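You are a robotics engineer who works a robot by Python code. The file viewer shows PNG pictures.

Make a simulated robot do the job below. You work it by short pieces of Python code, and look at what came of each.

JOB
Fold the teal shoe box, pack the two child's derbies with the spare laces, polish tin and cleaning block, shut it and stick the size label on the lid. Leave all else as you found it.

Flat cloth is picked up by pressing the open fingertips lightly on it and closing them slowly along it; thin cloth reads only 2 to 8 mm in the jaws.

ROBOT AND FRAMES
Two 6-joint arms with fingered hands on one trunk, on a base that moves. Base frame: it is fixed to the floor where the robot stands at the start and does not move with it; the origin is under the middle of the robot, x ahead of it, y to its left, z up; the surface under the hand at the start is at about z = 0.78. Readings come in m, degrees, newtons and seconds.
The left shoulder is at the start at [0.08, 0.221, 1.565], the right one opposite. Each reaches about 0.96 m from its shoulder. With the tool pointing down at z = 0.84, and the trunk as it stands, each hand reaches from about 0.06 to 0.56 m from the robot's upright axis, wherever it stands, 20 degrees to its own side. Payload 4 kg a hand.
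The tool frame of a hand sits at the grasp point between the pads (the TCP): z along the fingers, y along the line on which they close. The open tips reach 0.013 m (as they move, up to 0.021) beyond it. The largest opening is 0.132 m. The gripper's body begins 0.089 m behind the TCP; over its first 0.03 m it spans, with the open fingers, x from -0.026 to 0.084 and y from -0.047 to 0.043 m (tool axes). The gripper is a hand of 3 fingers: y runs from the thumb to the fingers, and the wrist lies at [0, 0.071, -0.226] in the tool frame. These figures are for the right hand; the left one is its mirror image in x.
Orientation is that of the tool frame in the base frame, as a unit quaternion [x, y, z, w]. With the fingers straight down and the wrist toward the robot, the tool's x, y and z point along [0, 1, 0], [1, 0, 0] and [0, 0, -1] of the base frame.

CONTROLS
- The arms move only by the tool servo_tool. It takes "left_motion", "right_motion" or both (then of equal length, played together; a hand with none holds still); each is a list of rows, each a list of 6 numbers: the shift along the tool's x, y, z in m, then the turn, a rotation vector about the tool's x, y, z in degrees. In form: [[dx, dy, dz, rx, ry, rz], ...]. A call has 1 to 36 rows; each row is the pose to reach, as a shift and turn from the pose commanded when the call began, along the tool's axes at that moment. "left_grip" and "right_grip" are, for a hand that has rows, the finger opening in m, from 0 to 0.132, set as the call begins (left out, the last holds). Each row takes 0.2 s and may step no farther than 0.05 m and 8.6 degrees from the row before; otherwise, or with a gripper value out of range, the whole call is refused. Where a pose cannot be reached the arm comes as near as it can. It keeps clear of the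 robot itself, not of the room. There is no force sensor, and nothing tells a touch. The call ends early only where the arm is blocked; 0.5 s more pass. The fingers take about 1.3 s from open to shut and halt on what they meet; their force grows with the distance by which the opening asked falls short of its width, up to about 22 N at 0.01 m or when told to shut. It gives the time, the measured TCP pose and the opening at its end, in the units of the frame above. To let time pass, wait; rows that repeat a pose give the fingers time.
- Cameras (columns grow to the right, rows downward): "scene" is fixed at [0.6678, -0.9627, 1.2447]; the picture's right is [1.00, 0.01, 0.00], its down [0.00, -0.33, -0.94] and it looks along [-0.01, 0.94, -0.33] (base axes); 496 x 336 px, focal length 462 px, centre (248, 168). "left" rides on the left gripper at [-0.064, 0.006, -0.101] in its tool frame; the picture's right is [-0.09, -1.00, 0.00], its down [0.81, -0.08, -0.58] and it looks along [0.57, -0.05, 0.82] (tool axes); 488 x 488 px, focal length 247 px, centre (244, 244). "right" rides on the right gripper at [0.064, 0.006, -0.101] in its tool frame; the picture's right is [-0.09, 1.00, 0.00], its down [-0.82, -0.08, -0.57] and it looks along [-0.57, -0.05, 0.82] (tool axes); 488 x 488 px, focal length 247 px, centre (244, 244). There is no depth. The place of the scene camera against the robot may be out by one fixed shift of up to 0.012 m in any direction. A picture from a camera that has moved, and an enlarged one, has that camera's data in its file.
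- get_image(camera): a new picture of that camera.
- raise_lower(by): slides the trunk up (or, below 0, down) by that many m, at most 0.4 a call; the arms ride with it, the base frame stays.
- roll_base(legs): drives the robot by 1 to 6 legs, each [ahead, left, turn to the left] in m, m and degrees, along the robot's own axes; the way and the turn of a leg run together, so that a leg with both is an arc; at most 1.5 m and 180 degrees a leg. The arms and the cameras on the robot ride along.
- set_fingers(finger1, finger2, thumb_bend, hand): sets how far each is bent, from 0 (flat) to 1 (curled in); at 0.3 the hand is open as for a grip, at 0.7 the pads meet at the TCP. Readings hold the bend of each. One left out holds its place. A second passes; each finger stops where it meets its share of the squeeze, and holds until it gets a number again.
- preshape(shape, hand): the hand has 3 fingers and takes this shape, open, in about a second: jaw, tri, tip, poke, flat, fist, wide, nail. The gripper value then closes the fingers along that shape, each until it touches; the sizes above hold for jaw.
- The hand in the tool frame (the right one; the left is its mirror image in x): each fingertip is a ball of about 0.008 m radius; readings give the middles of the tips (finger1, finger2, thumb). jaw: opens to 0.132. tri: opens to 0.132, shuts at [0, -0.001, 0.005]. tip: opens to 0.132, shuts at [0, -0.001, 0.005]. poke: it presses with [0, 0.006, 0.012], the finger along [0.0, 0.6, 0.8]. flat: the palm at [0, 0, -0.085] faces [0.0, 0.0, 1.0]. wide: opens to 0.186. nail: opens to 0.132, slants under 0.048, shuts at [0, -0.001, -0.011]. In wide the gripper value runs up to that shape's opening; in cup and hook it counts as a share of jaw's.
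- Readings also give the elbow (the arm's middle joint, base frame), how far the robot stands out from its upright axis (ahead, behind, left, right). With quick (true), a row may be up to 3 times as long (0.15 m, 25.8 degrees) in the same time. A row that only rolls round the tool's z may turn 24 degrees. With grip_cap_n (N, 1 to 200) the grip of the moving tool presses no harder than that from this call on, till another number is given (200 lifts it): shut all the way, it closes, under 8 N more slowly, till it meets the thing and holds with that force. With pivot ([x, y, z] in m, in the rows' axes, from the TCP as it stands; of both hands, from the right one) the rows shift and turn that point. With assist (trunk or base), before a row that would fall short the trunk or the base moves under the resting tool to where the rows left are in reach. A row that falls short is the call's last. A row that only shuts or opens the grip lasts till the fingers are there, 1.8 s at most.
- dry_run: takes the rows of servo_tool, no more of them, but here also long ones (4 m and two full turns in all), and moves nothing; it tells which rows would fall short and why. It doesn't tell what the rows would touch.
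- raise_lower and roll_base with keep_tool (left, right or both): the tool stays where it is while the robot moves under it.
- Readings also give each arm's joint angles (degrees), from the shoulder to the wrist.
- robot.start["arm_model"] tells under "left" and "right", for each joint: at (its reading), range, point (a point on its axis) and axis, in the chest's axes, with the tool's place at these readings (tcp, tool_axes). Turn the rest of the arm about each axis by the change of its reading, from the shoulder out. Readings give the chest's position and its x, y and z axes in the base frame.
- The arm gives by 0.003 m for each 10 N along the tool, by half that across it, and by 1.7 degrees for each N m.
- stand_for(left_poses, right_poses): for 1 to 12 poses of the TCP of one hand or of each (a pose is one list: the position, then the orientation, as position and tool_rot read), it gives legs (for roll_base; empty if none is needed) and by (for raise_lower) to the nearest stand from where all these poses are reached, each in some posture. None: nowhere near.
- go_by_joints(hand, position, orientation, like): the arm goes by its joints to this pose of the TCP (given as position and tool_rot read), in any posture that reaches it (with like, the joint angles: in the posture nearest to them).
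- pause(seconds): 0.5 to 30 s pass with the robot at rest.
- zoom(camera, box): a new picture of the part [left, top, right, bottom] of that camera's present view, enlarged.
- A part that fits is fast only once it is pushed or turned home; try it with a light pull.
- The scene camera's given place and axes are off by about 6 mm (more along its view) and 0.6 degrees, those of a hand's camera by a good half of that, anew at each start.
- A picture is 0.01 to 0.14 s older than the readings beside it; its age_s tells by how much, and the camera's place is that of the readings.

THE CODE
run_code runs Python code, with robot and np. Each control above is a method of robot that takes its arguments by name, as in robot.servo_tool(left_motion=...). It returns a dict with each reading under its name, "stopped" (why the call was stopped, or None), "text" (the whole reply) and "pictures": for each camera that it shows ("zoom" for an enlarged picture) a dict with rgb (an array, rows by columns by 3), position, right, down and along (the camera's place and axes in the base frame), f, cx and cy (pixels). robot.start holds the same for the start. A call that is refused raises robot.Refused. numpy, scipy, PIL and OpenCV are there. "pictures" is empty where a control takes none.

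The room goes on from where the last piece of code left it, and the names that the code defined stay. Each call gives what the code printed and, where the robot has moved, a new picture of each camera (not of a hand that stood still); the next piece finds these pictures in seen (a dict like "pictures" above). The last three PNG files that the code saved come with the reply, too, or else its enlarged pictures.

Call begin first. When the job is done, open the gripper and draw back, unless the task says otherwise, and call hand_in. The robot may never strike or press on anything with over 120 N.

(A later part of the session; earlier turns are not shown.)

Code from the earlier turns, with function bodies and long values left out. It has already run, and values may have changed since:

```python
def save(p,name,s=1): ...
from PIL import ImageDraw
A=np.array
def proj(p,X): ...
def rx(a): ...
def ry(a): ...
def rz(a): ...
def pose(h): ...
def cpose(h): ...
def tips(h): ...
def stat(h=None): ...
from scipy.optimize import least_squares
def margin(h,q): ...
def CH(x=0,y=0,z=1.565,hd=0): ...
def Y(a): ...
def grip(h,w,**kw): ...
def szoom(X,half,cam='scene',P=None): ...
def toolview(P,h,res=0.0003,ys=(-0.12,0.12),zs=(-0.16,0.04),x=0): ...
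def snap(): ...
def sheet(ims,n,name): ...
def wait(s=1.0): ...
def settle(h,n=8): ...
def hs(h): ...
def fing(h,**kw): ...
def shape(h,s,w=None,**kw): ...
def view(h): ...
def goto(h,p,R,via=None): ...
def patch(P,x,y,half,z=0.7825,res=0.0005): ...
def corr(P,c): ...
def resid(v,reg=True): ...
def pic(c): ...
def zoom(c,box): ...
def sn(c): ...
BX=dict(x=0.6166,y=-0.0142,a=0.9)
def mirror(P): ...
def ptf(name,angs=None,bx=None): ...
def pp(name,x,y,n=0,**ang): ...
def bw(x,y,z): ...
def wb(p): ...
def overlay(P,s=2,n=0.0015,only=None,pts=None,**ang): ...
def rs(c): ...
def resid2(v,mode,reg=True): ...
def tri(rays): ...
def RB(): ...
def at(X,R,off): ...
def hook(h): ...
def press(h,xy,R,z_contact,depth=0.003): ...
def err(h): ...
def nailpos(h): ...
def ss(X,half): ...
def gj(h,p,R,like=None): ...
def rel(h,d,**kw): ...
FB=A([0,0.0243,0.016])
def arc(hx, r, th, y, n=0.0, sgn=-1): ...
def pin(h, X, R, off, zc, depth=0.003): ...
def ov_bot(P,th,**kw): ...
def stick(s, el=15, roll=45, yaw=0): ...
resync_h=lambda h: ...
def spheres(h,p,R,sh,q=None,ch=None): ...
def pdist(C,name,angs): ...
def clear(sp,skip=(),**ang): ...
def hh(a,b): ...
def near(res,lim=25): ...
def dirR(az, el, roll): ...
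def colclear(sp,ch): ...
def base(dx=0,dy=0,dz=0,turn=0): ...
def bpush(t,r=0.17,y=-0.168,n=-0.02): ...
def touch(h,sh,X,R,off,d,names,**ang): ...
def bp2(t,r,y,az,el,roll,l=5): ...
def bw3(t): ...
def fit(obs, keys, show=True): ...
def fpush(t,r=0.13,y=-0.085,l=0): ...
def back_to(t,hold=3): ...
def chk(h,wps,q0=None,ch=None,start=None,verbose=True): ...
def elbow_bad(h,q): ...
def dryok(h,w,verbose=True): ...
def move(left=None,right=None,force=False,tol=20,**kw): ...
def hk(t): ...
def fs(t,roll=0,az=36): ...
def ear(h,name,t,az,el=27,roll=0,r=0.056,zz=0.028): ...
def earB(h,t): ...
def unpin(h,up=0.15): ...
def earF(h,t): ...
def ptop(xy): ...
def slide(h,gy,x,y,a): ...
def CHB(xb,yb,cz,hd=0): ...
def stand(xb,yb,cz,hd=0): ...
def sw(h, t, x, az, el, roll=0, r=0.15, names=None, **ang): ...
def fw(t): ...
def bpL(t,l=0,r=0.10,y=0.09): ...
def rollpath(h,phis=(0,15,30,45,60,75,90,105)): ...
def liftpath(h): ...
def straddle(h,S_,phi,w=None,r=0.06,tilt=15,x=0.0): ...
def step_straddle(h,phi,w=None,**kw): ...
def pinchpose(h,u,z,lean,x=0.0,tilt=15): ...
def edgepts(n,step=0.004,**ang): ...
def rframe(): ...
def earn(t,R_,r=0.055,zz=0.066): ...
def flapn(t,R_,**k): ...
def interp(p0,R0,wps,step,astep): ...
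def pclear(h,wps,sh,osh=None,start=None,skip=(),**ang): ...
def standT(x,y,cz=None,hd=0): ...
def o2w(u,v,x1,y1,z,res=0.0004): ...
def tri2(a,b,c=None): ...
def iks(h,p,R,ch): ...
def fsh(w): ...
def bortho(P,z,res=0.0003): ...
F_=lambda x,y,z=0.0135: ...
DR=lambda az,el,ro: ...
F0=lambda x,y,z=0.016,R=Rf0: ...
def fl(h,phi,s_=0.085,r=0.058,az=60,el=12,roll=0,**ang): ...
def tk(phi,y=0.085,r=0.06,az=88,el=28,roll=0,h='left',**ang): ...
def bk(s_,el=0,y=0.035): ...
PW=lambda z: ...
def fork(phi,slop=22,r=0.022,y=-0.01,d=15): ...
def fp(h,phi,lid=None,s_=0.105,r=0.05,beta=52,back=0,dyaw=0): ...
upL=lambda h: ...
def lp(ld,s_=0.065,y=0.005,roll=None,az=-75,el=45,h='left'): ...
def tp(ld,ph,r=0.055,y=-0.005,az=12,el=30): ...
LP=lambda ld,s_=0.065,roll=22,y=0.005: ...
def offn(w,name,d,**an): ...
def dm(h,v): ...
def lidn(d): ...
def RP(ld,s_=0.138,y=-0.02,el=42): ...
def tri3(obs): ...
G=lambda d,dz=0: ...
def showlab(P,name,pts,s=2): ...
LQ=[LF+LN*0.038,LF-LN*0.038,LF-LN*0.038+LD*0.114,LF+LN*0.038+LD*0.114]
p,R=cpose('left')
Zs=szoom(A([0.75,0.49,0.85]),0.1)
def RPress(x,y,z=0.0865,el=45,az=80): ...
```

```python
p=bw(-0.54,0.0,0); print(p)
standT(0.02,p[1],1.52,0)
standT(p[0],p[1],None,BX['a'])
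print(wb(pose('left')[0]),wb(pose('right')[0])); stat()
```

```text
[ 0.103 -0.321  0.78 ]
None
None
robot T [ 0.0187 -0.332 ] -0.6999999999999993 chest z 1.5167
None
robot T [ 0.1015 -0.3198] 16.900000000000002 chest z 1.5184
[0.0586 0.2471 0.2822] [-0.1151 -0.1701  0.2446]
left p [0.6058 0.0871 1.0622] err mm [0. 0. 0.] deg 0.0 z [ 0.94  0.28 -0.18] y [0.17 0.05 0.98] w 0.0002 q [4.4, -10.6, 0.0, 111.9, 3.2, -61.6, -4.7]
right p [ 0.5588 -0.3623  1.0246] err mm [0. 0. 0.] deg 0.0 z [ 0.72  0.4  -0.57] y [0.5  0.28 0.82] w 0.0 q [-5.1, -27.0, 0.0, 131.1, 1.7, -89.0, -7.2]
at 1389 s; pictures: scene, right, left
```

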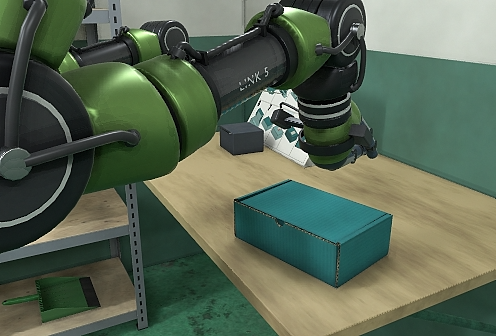

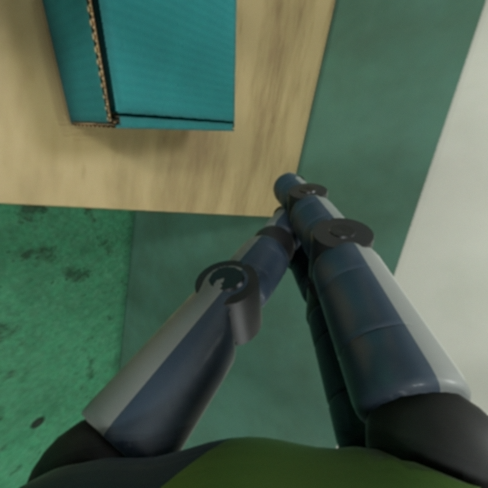

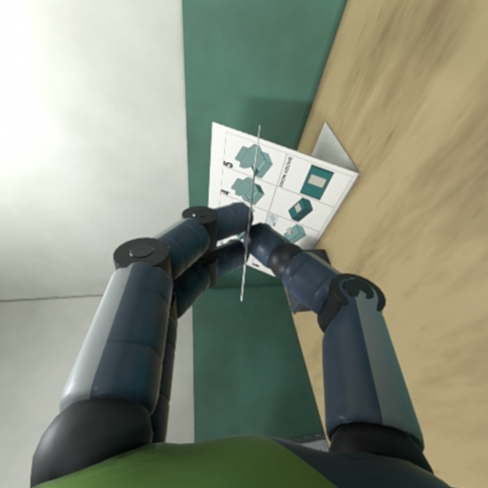

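```python
Rm=(bw(-0.03,-0.2,0.22),dirR(50,40,0)); Rv=RPress(0.06,-0.13,z=0.17)
chk('right',[Rm,Rv]); pclear('right',[Rm,Rv],'flat',fsh(0))
move(right=Rm,quiet=True); move(right=Rv)
Lh=(bw(-0.045,-0.02,0.155),dirR(0,16,0)); Lm=(bw(-0.045,0.05,0.2),dirR(0,14,0))
pclear('left',[Lm,Lh],fsh(0),'flat')
move(left=Lm,step=0.025,quiet=True); move(left=Lh,step=0.015)
Pr=pic('right'); Zs=szoom(bw(0,-0.02,0.1),0.2); overlay(Pr,only=['lid','F']).save('a.png'); overlay(Zs,only=['lid','F']).save('b.png')
```

```text
right ok margin 14 [  5.  19.   0.  75.   5. -93. -85.]
 wp 0 (139, 'spR', 'tip') (310, 'cam', 'cam')
 wp 1 (82, 'SR', 'tip') (319, 'tip', 'cam')
right p [ 0.7174 -0.3015  0.9503] err mm [-0.9  0.6 -1.8] deg 0.4 z [-0.09  0.7  -0.71] y [-0.08  0.7   0.71] w 0.0 q [5.4, 17.8, 0.0, 76.8, 5.1, -94.4, -85.0]
 wp 0 (77, 'F', 'thumb') (172, 'tip', 'tip')
 wp 1 (34, 'F', 'thumb') (113, 'tip', 'tip')
left p [ 0.58   -0.1994  0.9368] err mm [-2.9 -1.   1.8] deg 0.3 z [ 0.92  0.27 -0.28] y [0.27 0.07 0.96] w 0.0002 q [-48.6, -8.0, 0.0, 92.2, -28.2, -63.1, 56.6]
at 1397 s; pictures: scene, right, left, a.png, b.png
```

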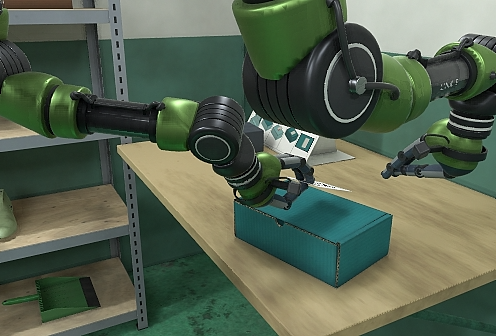

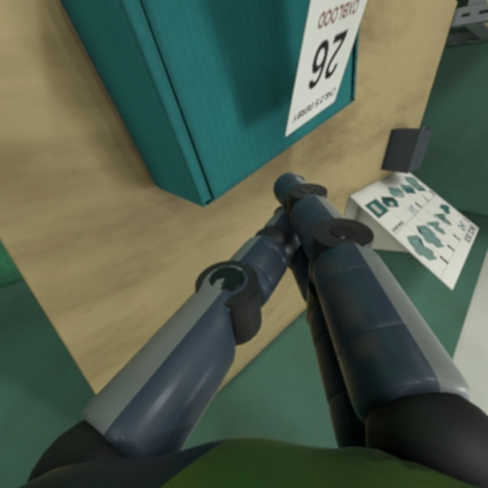

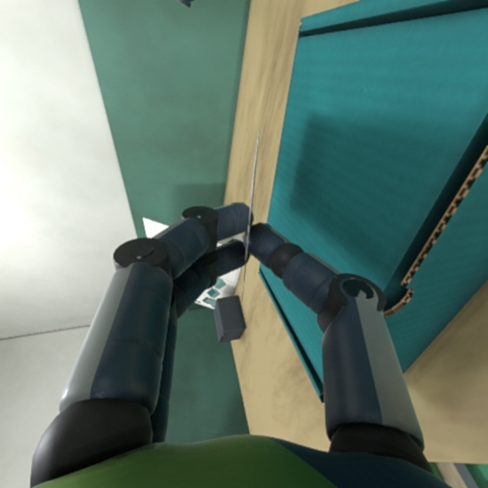

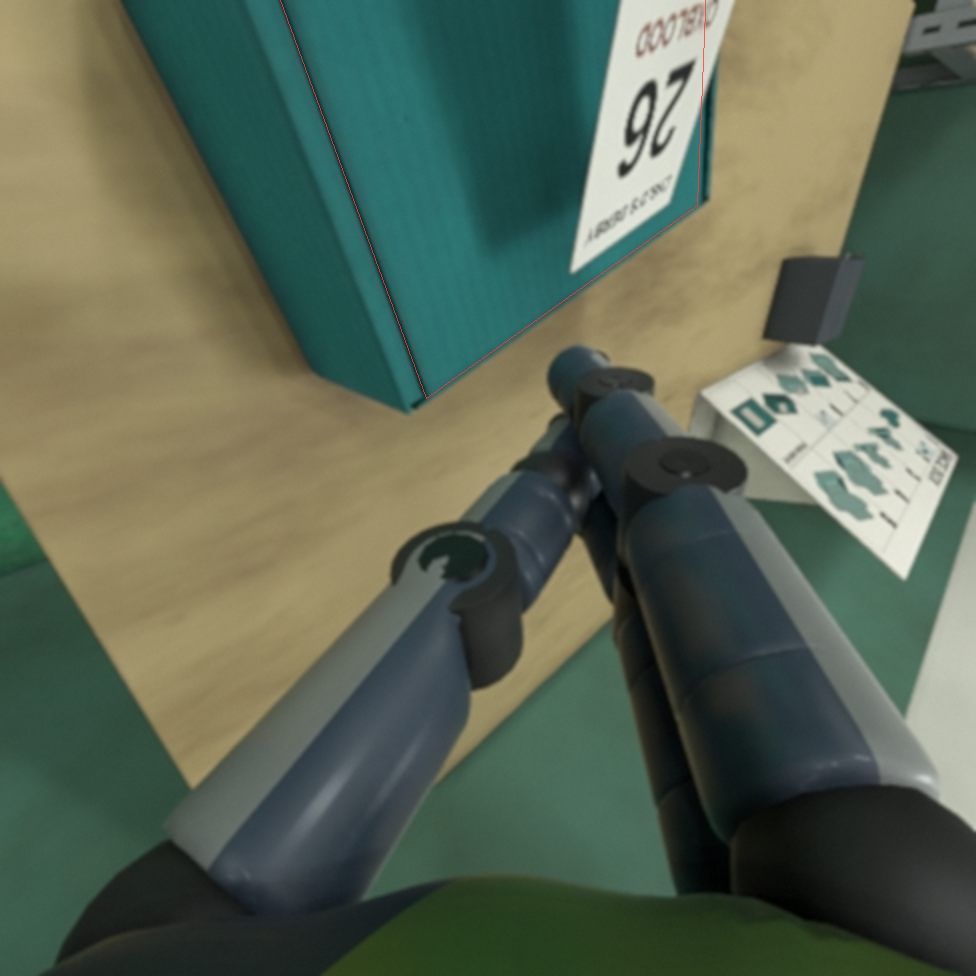

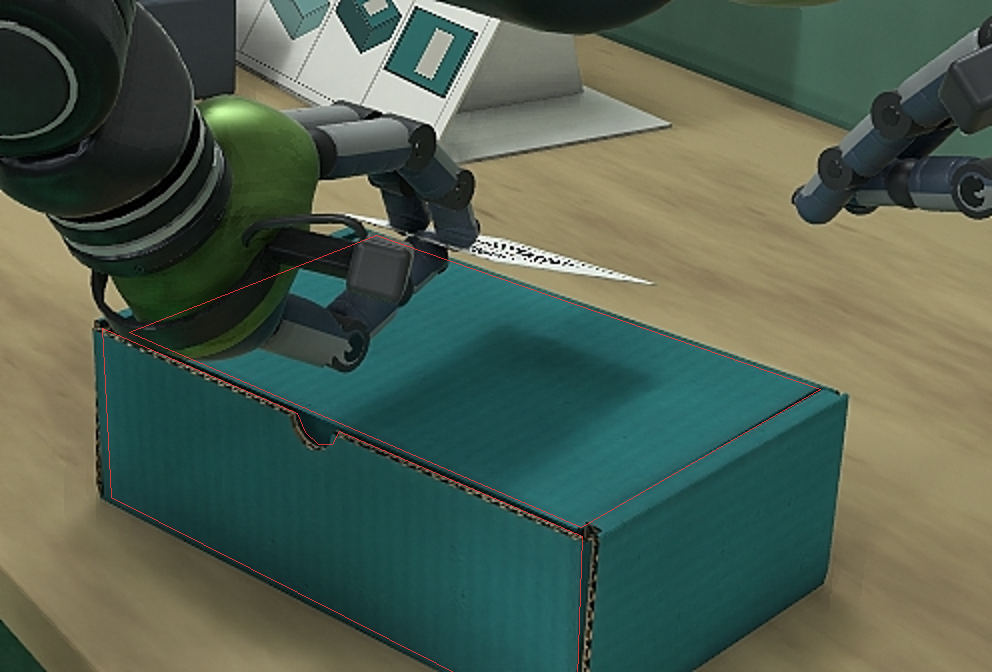

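```python
Pr0=Pr; Zs0=Zs
move(right=(bw(0.0,-0.17,0.21),dirR(60,40,0)))
Pr=pic('right'); overlay(Pr,only=['lid','F']).save('a.png')
Pl=pic('left'); Zl=zoom('left',[170,110,370,310]); save(Zl,'b.png',2)
```

```text
right p [ 0.6681 -0.3294  0.9901] err mm [-0.9 -0.1  0.1] deg 0.6 z [ 0.18  0.74 -0.65] y [0.14 0.63 0.76] w 0.0 q [8.5, 2.8, 0.0, 101.4, 8.9, -100.1, -66.7]
at 1398 s; pictures: scene, right, a.png, b.png
```

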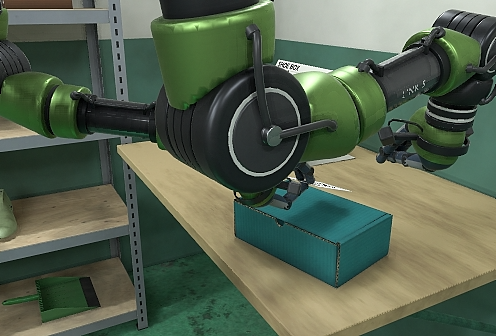

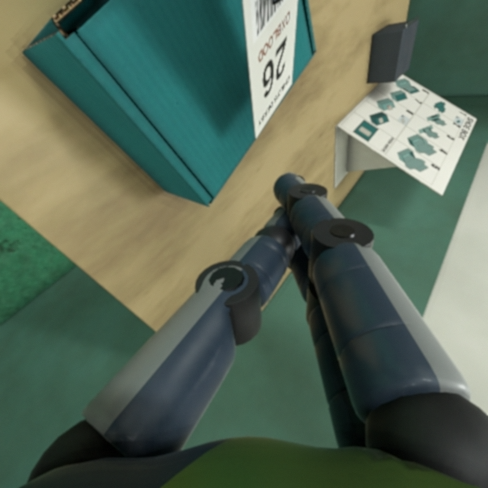

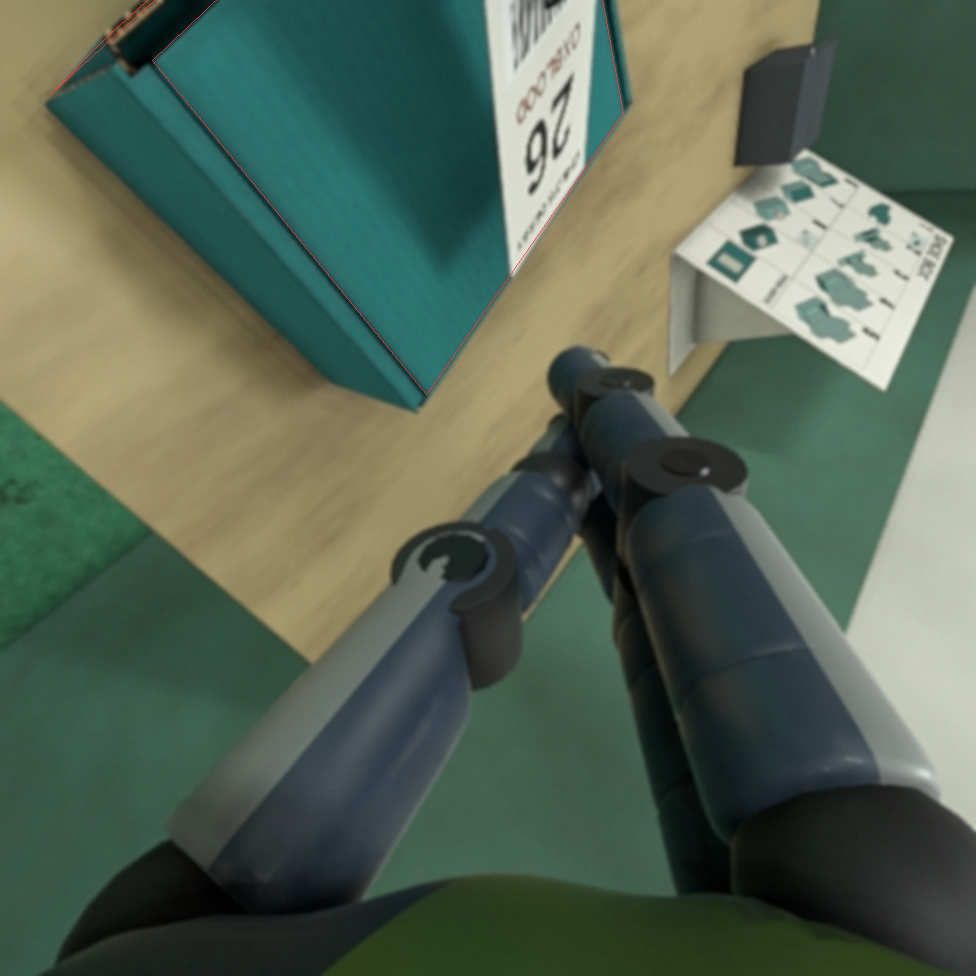

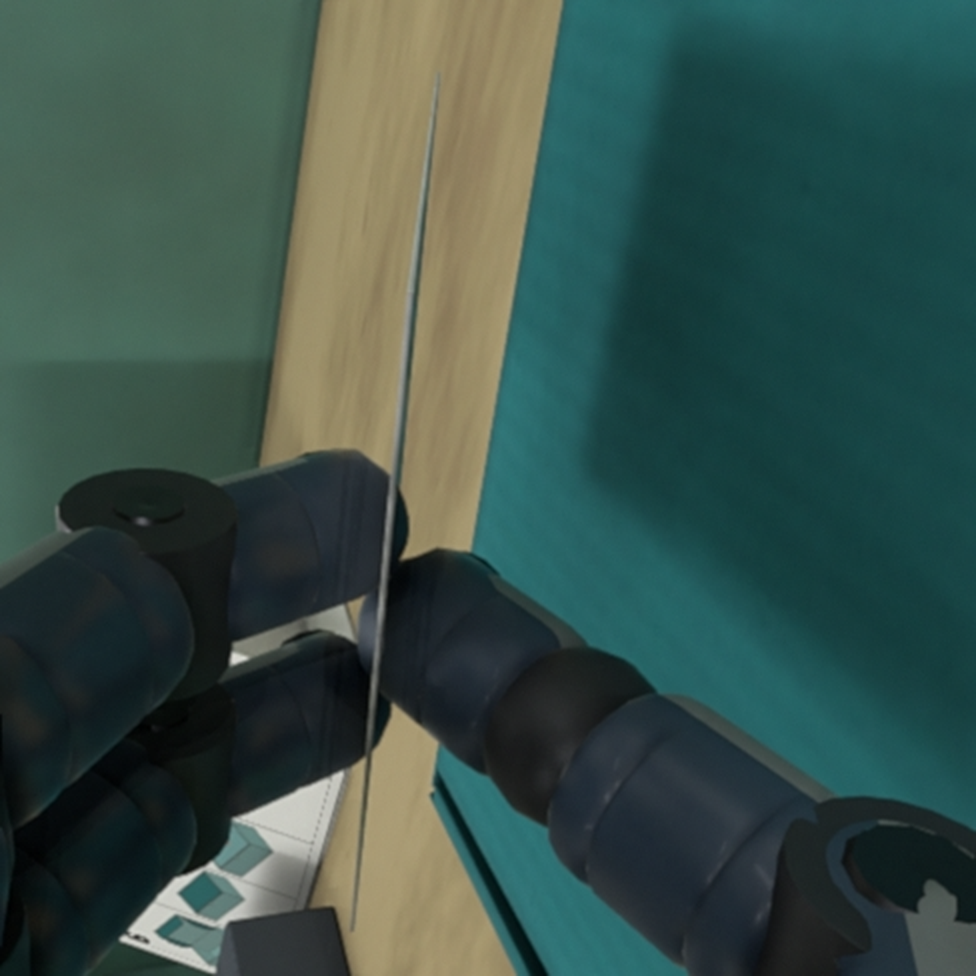

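```python
LCN={'nl':(0,0.038),'nr':(0,-0.038),'fr':(0.114,-0.038),'fl':(0.114,0.038)}
def labpose(v): return bw(*v[:3]/1000), RB()*rz(v[3])*ry(v[4])*rx(v[5])
def labfit(obs,v0,fix=None):
    def f(v):
        p,R=labpose(v); r=[]
        for P,uv,c in obs:
            X=p+R.apply([*LCN[c],0]); r+=list((proj(P,X)-A(uv)/2)*((X-P['position'])@P['along'])/P['f']*1000)
        if fix: r+=[(v[i]-x)*w for i,x,w in fix]
        return A(r)
    s=least_squares(f,A(v0,float)); print('near mid (box mm), yaw,pitch,roll',s.x.round(1),'res',s.fun.round(1)); return s.x
v=labfit([(Pr0,(571,273),'fr'),(Pr0,(669,203),'fl'),(Pr,(511,275),'fr'),(Pr,(584,173),'fl'),(Zs0,(656,284),'fr'),(Zl,(439,73),'fr'),(Zl,(353,931),'nl'),(Zl,(409,292),'nr')],[-55,-20,160,0,20,0])
pL,RL=labpose(v); pt,Rt=pose('left'); LT=(Rt.inv().apply(pL-pt),Rt.inv()*RL); print(LT[0].round(4),wb(pt))
for c in LCN: print(c,wb(pL+RL.apply([*LCN[c],0])).round(4))
print('lid top z',wb(pp('lid',0.165,0,-0.0015)).round(4),wb(pp('lid',0.325,0,-0.0015)).round(4))
```

```text
near mid (box mm), yaw,pitch,roll [-53.7 -20.6 159.6  -0.1  20.7  -1.2] res [-0.2  0.8 -0.6  1.3  0.9  0.3  0.5 -2.7  1.3  0.3  0.8 -0.9 -0.5  1.   0.3  0.5]
[-0.0005  0.0011 -0.0067] [-0.0476 -0.0202  0.1567]
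nl [-0.0539  0.0174  0.1589]
nr [-0.0535 -0.0586  0.1604]
fr [ 0.0531 -0.0588  0.12  ]
fl [0.0527 0.0172 0.1185]
lid top z [0.0845 0.     0.0864] [-0.0755  0.      0.0844]
at 1398 s; pictures: none, as the robot has not moved
```

```python
def hand_for(far,pitch,yaw=0):
    R_=RB()*rz(yaw)*ry(pitch); p_=bw(*far)-R_.apply([0.114,0,0]); Rt=R_*LT[1].inv(); return (p_-Rt.apply(LT[0]),Rt)
def labnow():
    pt,Rt=pose('left'); p_=pt+Rt.apply(LT[0]); R_=Rt*LT[1]; return {c:p_+R_.apply([*LCN[c],0]) for c in LCN}
W=hand_for((0.057,-0.020,0.0905),22); print(clear(spheres('left',*hand_for((0.057,-0.020,0.086),22),fsh(0.008))))
move(left=W,right=RPress(0.068,-0.045,z=0.125),step=0.012)
for i in range(2):
    e=pose('left')[0]-W[0]
    if np.linalg.norm(e)>0.0012: p,R=cpose('left'); move(left=(p-0.7*e,R),track=True,quiet=True)
print({c:wb(X).round(4).tolist() for c,X in labnow().items()})
TG=[bw(-0.057,0.018,0.085),bw(-0.057,-0.058,0.085),bw(0.057,-0.058,0.0862),bw(0.057,0.018,0.0862)]
def show2(P,name):
    im=showlab(P,None,list(labnow().values())); d=ImageDraw.Draw(im); uv=proj(P,A(TG))*2; d.line([tuple(u) for u in uv]+[tuple(uv[0])],fill=(255,255,0),width=1); im.save(name)
Pr=pic('right'); show2(Pr,'a.png'); Zs=szoom(bw(0,-0.02,0.1),0.13); show2(Zs,'b.png'); Pl=pic('left'); show2(Pl,'c.png')
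```

```text
{'finger': (59, 'lid'), 'tip': (43, 'lid'), 'thumb': (6, 'F'), 'palm': (66, 'F'), 'cuff': (77, 'F'), 'cam': (76, 'F'), 'wrist': (171, 'F')}
left p [ 0.5847 -0.1972  0.9101] err mm [-0.4  0.2 -0. ] deg 0.2 z [ 0.92  0.27 -0.3 ] y [0.29 0.06 0.96] w 0.0002 q [-47.8, -6.4, 0.0, 86.8, -28.1, -60.5, 56.3]
right p [ 0.7003 -0.2202  0.9069] err mm [-1.4 -1.8 -0.2] deg 0.7 z [-0.08  0.71 -0.7 ] y [-0.07  0.7   0.71] w 0.0 q [-4.1, 19.8, 0.0, 66.6, 5.3, -85.3, -76.0]
{'nl': [-0.0489, 0.0183, 0.1332], 'nr': [-0.0491, -0.0577, 0.1331], 'fr': [0.0567, -0.058, 0.0907], 'fl': [0.0569, 0.018, 0.0907]}
at 1401 s; pictures: scene, right, left, a.png, b.png, c.png
```

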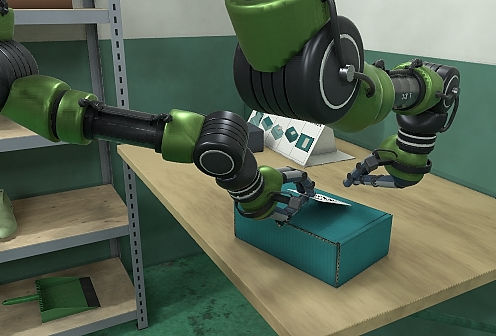

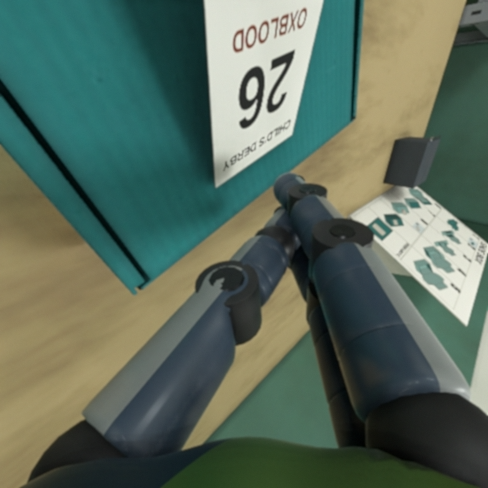

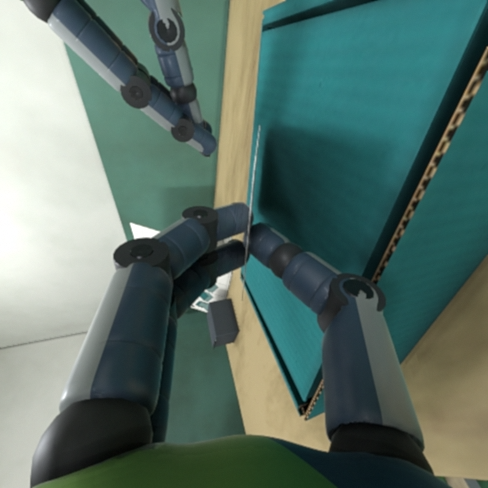

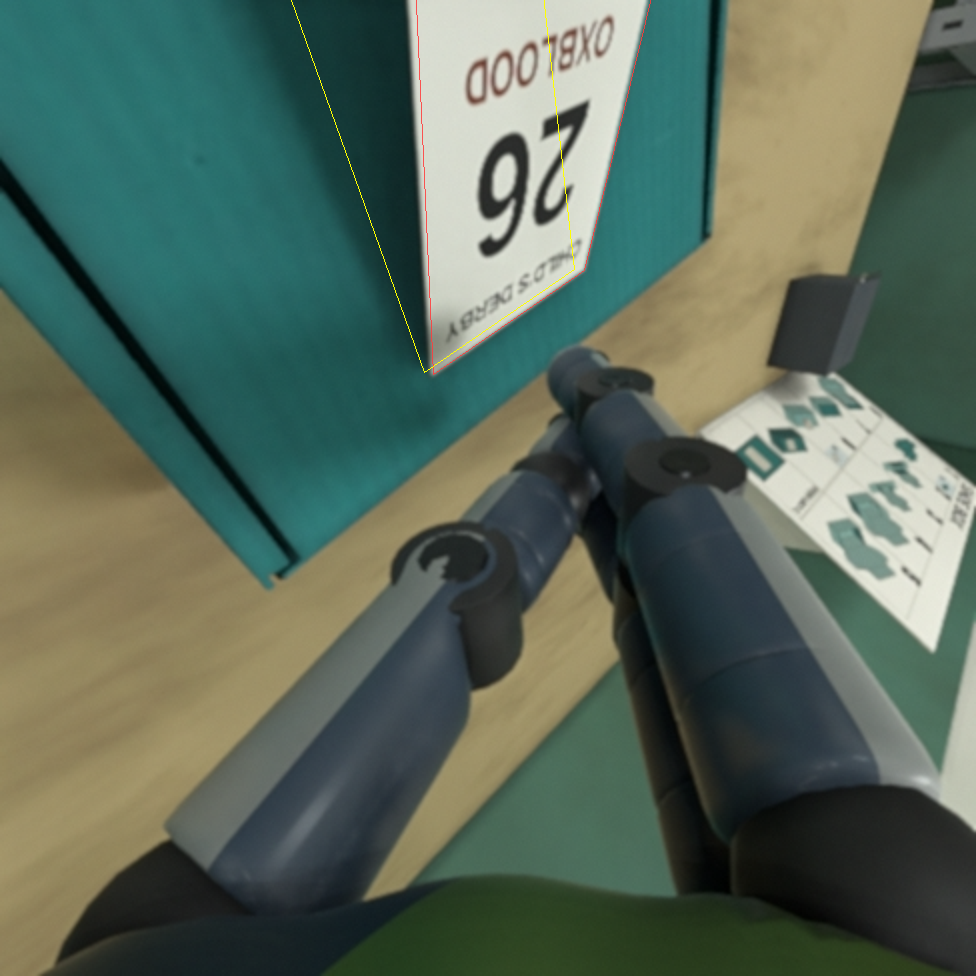

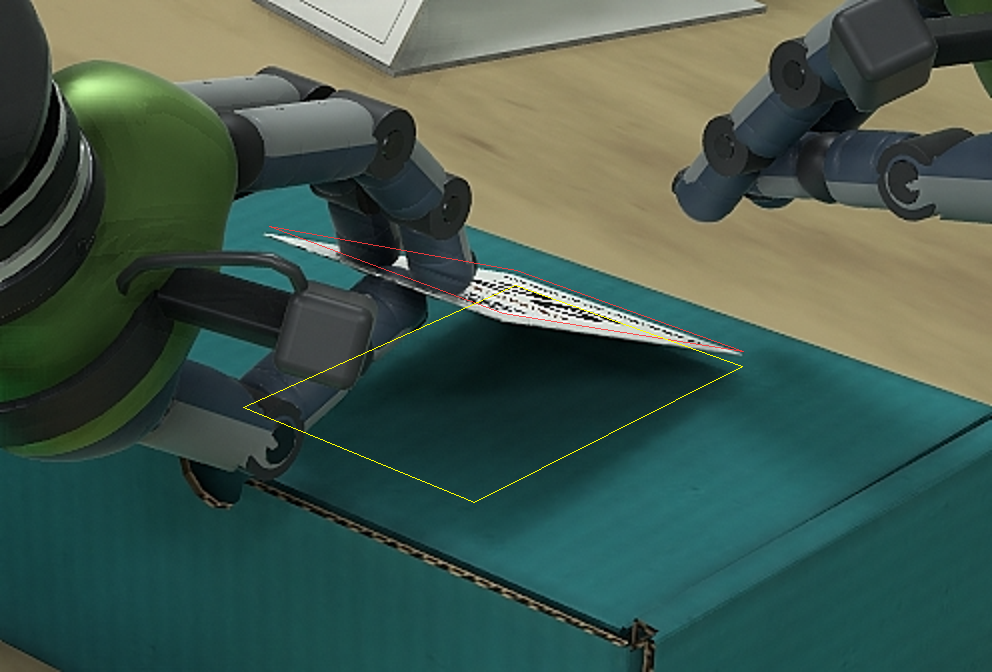

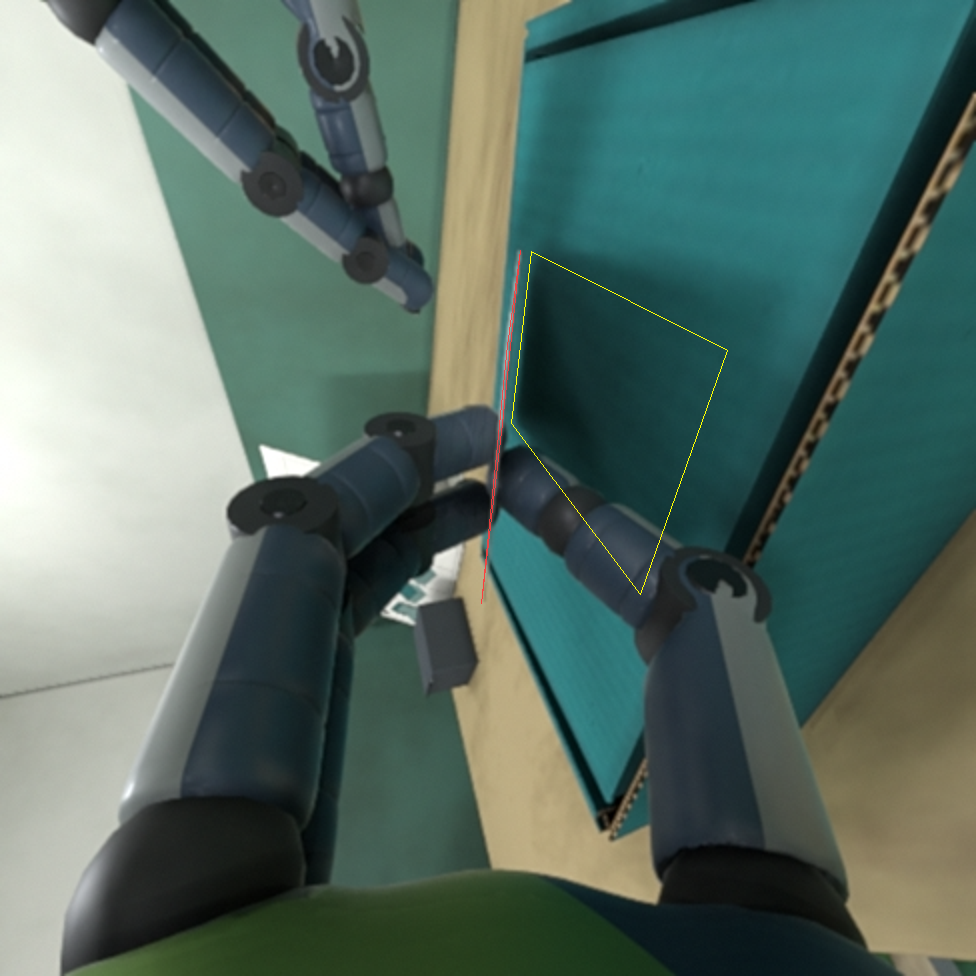

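```python
p,R=cpose('left'); move(left=(p+A([0,0,-0.0045]),R),track=True,step=0.0015,quiet=True)
print({c:wb(X).round(4).tolist() for c,X in labnow().items()})
move(right=RPress(0.065,-0.022,z=0.098),step=0.01,quiet=True); print([wb(t).round(4) for t in tips('right')])
ft=wb(tips('right')[0]); e=ft-A([0.053,-0.020,0.106]); print(e)
p,R=cpose('right'); move(right=(p-RB().apply(e*A([0.8,0.8,0]))+A([0,0,-0.006]),R),track=True,step=0.002,quiet=True); print([wb(t).round(4) for t in tips('right')])
Zs=szoom(bw(0,-0.02,0.1),0.1); show2(Zs,'b.png'); print({c:wb(X).round(4).tolist() for c,X in labnow().items()})
```

```text
{'nl': [-0.0487, 0.0177, 0.1291], 'nr': [-0.0487, -0.0583, 0.1288], 'fr': [0.057, -0.0582, 0.0861], 'fl': [0.057, 0.0178, 0.0864]}
[array([ 0.0555, -0.0223,  0.1057]), array([ 0.079 , -0.0263,  0.1053]), array([ 0.0658, -0.0346,  0.1149])]
[ 0.0025 -0.0023 -0.0003]
[array([ 0.0518, -0.0195,  0.0974]), array([ 0.0753, -0.0235,  0.097 ]), array([ 0.0621, -0.0318,  0.1066])]
{'nl': [-0.0484, 0.0175, 0.129], 'nr': [-0.0487, -0.0585, 0.1289], 'fr': [0.0571, -0.0588, 0.0865], 'fl': [0.0574, 0.0172, 0.0865]}
at 1404 s; pictures: scene, right, left, b.png
```

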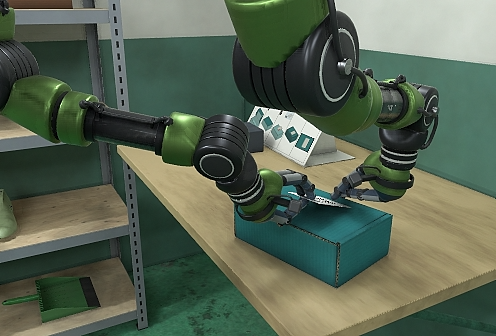

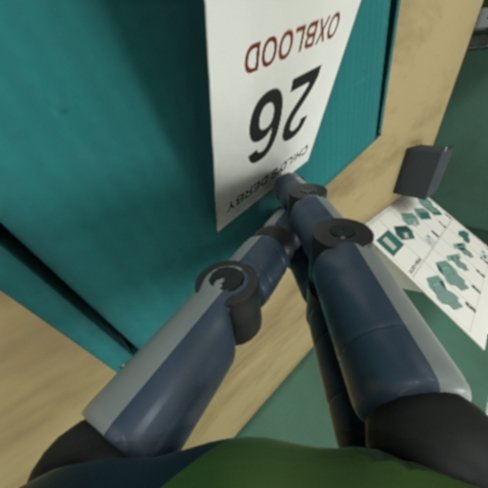

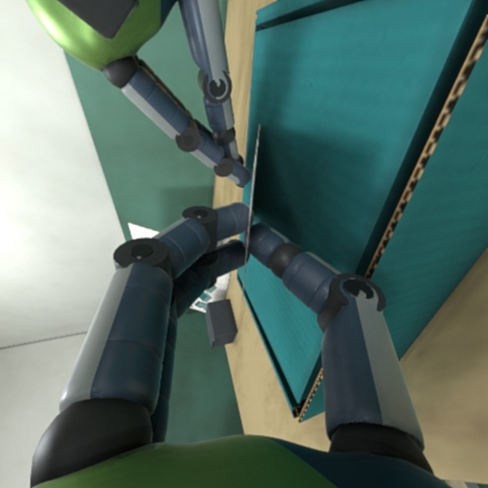

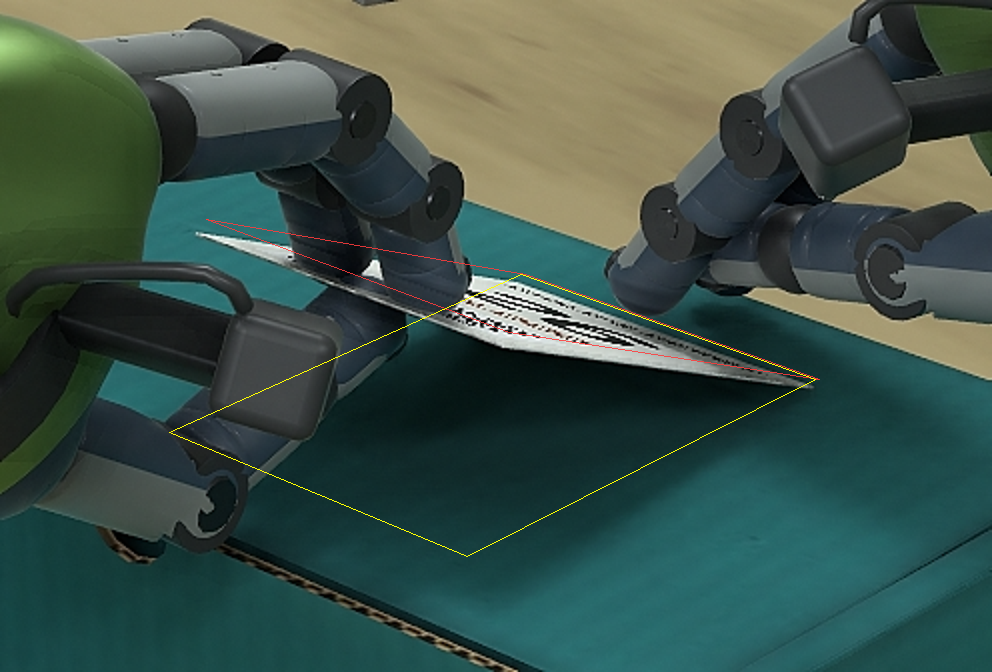

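```python
p,R=cpose('right'); move(right=(p+A([0,0,-0.0045]),R),track=True,step=0.0015,quiet=True); print([wb(t).round(4) for t in tips('right')],err('right').round(1))
Zs=szoom(bw(0.03,-0.02,0.1),0.06); show2(Zs,'b.png'); Zl=zoom('left',[190,100,330,240]); show2(Zl,'a.png')
```

```text
[array([ 0.0517, -0.0204,  0.0933]), array([ 0.0752, -0.0244,  0.0929]), array([ 0.062 , -0.0327,  0.1025])] [ 0.5 -0.6 -0.8]
at 1405 s; pictures: scene, right, b.png, a.png
```

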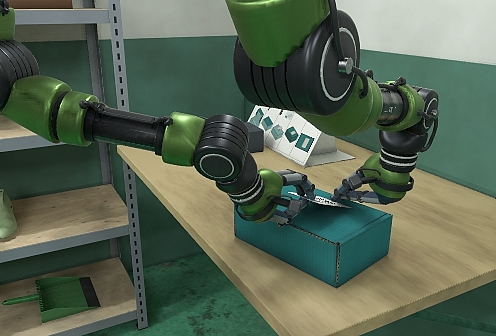

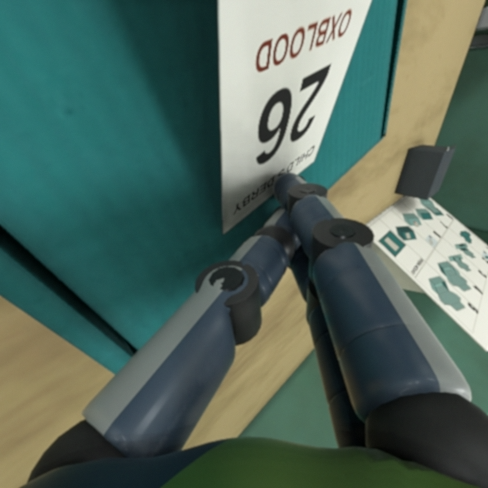

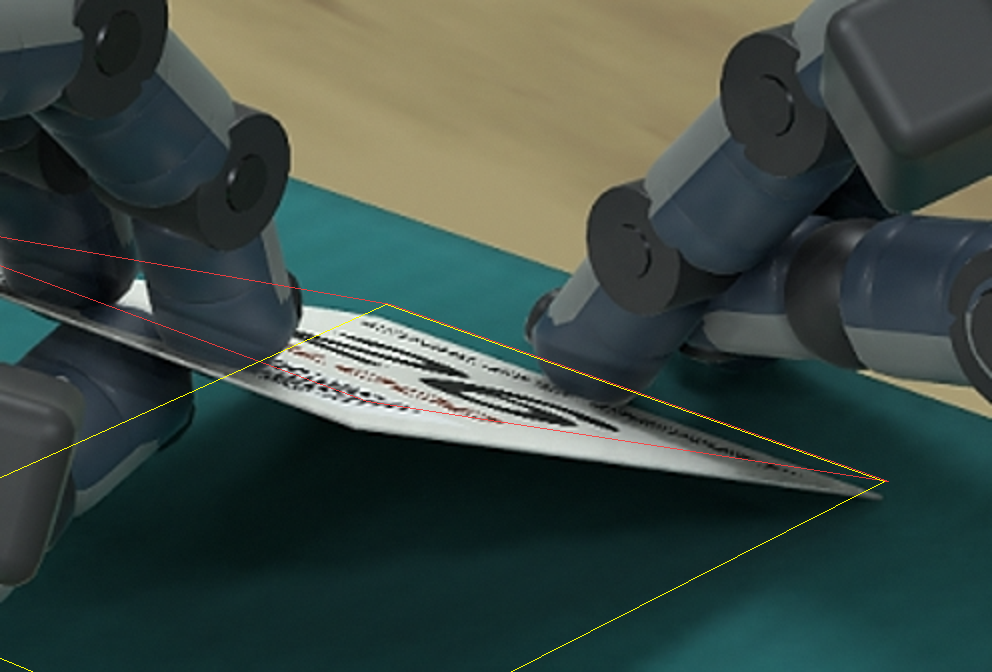

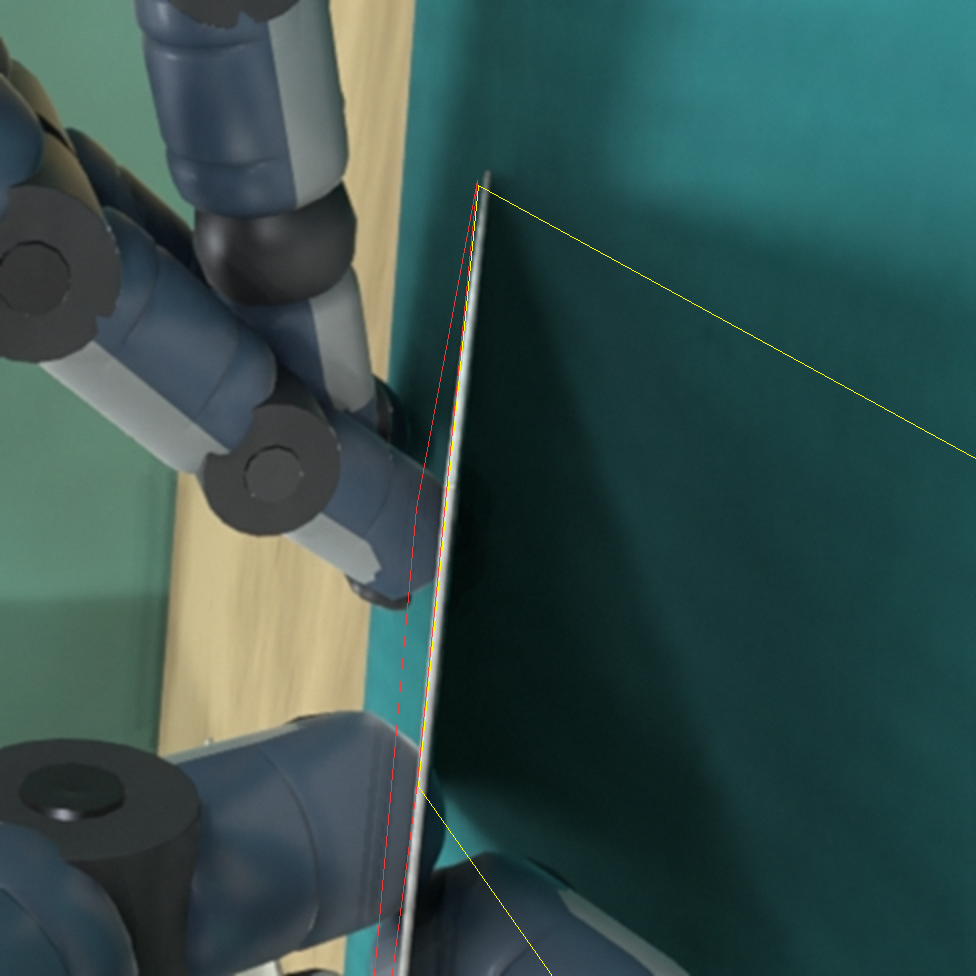

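```python
p,R=cpose('left'); move(left=(p+A([0,0,0.002]),R),track=True,lg=0.008,quiet=True); wait(0.5)
Zs=szoom(bw(0,-0.02,0.1),0.1); show2(Zs,'a.png')
move(left=dm('left',[-0.045,0,0.002]),track=True,step=0.003,quiet=True); wait(0.5)
Zs=szoom(bw(0,-0.02,0.1),0.1); showlab(Zs,'b.png',TG)
```

```text
at 1410 s; pictures: scene, left, a.png, b.png
```

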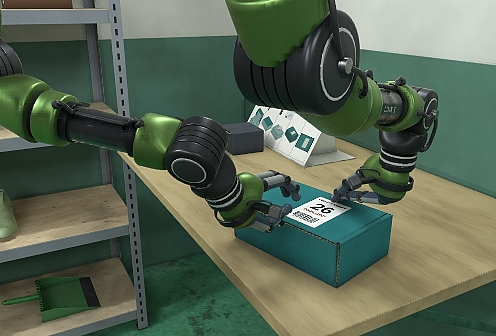

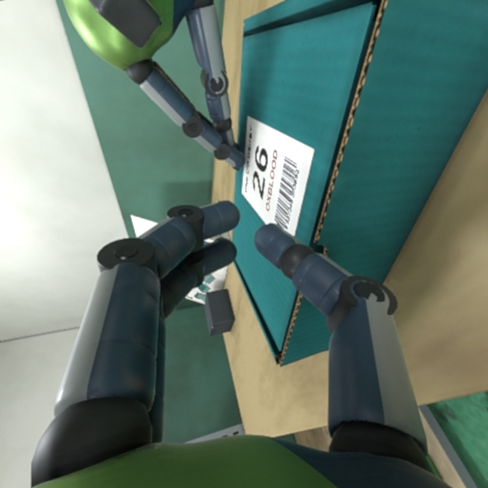

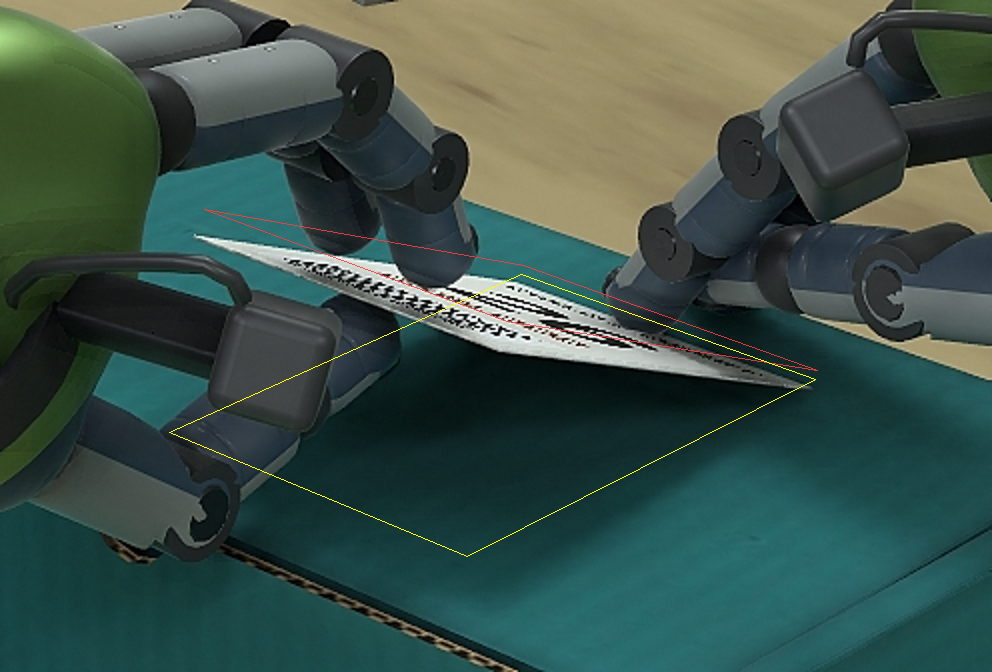

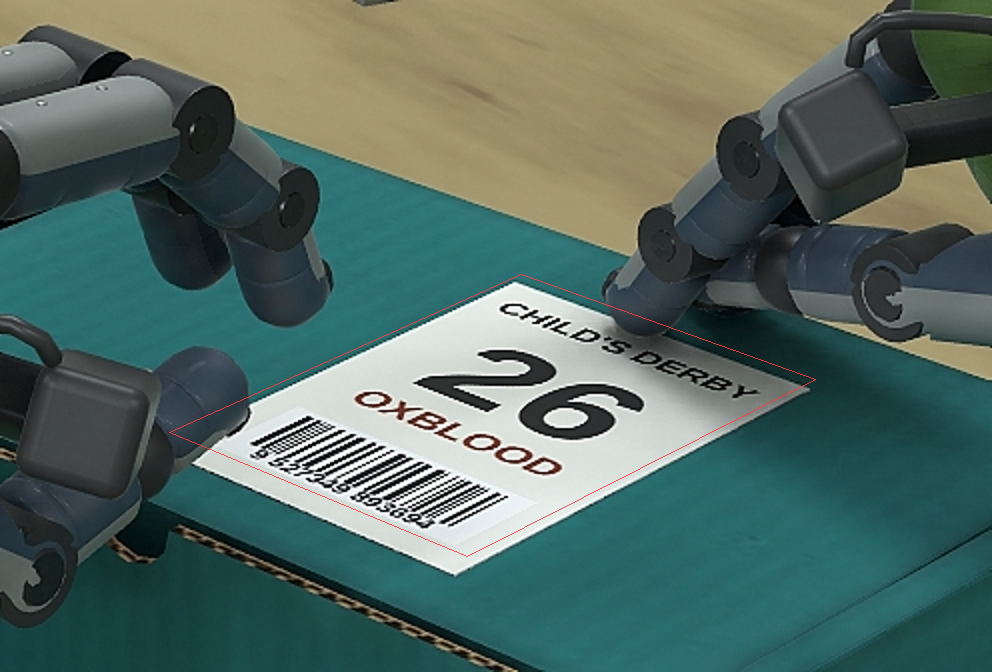

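```python
move(left=(bw(-0.11,0.06,0.22),dirR(0,20,0)),quiet=True)
def presslab(x,y,depth=0.006,t=1.5,el=50):
    p,R=cpose('right'); move(right=(A([p[0],p[1],pose('right')[0][2]+0.009]),R),track=True,step=0.003,quiet=True)
    move(right=RPress(x,y,z=0.094,el=el),step=0.015,quiet=True)
    move(right=RPress(x,y,z=0.0845-depth,el=el),track=True,step=0.002,quiet=True); wait(t)
    print((x,y),'err',err('right').round(1),[wb(t_).round(4).tolist() for t_ in tips('right')[:2]])
presslab(0.0,-0.02,0.005,2)
Zs=szoom(bw(0,-0.04,0.08),0.13); showlab(Zs,'b.png',TG)
```

```text
(0.0, -0.02) err [2.5 0.5 3. ] [[-0.009, -0.0199, 0.0891], [0.014, -0.0236, 0.0891]]
at 1418 s; pictures: scene, right, left, b.png
```

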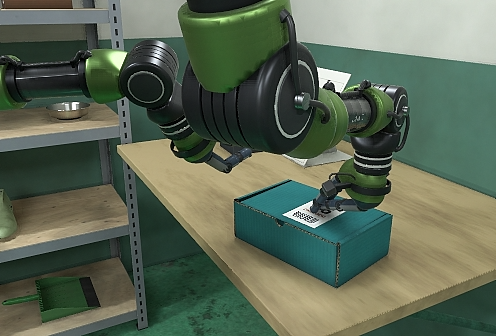

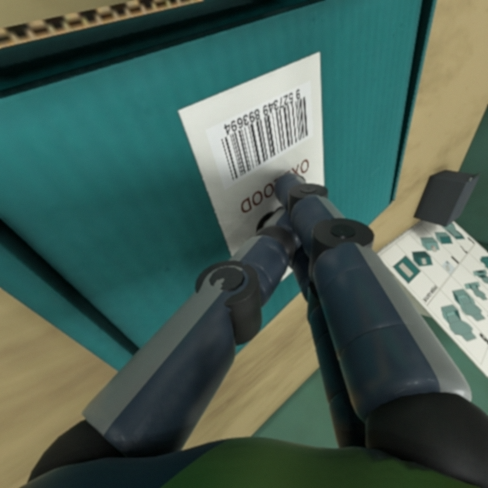

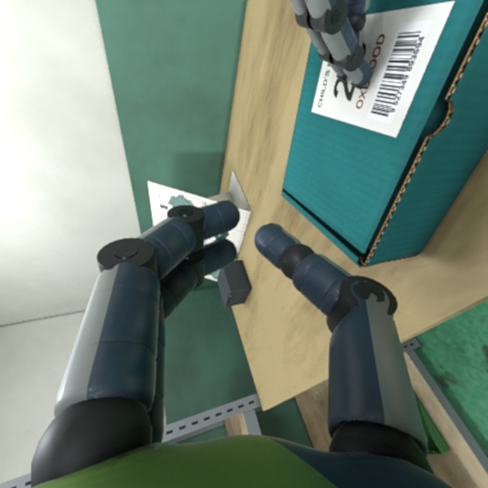

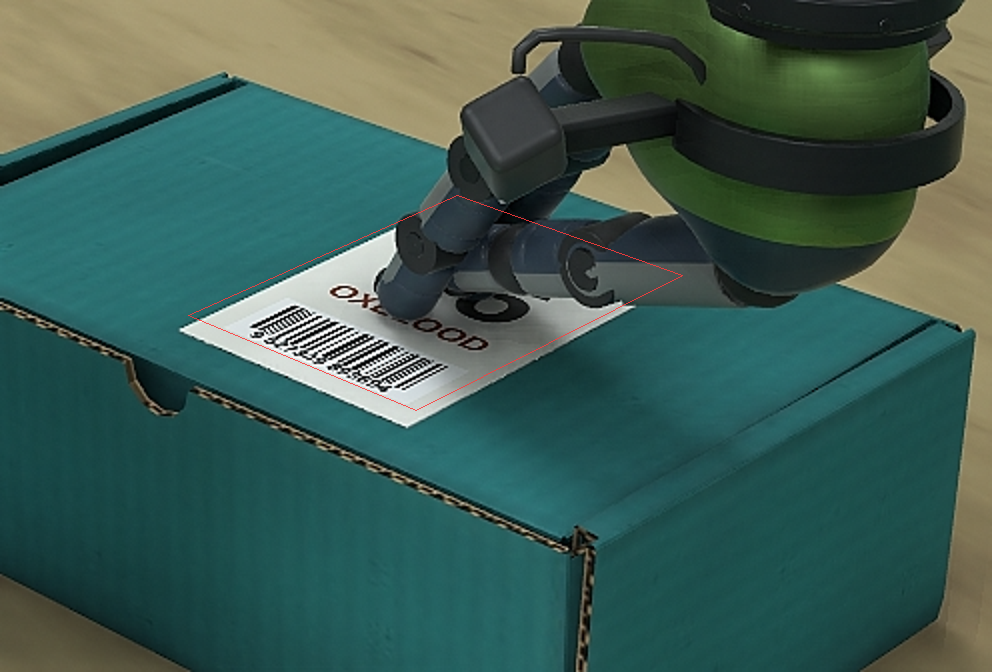

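```python
move(right=dm('right',[0,0,-0.0025]),track=True,step=0.0015,quiet=True); wait(2); print(err('right').round(1),[wb(t_).round(4).tolist() for t_ in tips('right')[:2]])
for x,y,dp in[(-0.035,0.003,0.008),(-0.035,-0.047,0.008),(0.033,-0.047,0.006),(0.033,0.003,0.006)]:
    presslab(x,y,dp,1.5)
move(right=dm('right',[0,0,0.015]),track=True,step=0.003,quiet=True)
move(right=RPress(0.04,-0.10,z=0.16),quiet=True); wait(2)
Zs=szoom(bw(0,-0.03,0.07),0.17); im=overlay(Zs,only=['lid'],lid=92.1); im.save('a.png'); save(Zs,'b.png',2)
```

```text
[1.7 2.2 7.3] [[-0.0094, -0.0182, 0.0921], [0.0128, -0.0236, 0.0907]]
(-0.035, 0.003) err [ 0.7 -1.1  6.9] [[-0.0462, 0.0019, 0.0915], [-0.0238, -0.0043, 0.0886]]
(-0.035, -0.047) err [0.3 1.4 5.1] [[-0.0466, -0.0448, 0.0897], [-0.0238, -0.0522, 0.0855]]
(0.033, -0.047) err [3.1 1.2 7.9] [[0.0242, -0.0451, 0.0944], [0.0454, -0.0557, 0.09]]
(0.033, 0.003) err [4.6 0.6 7.2] [[0.0259, 0.0034, 0.0928], [0.0472, -0.0068, 0.0898]]
at 1453 s; pictures: scene, right, a.png, b.png
```

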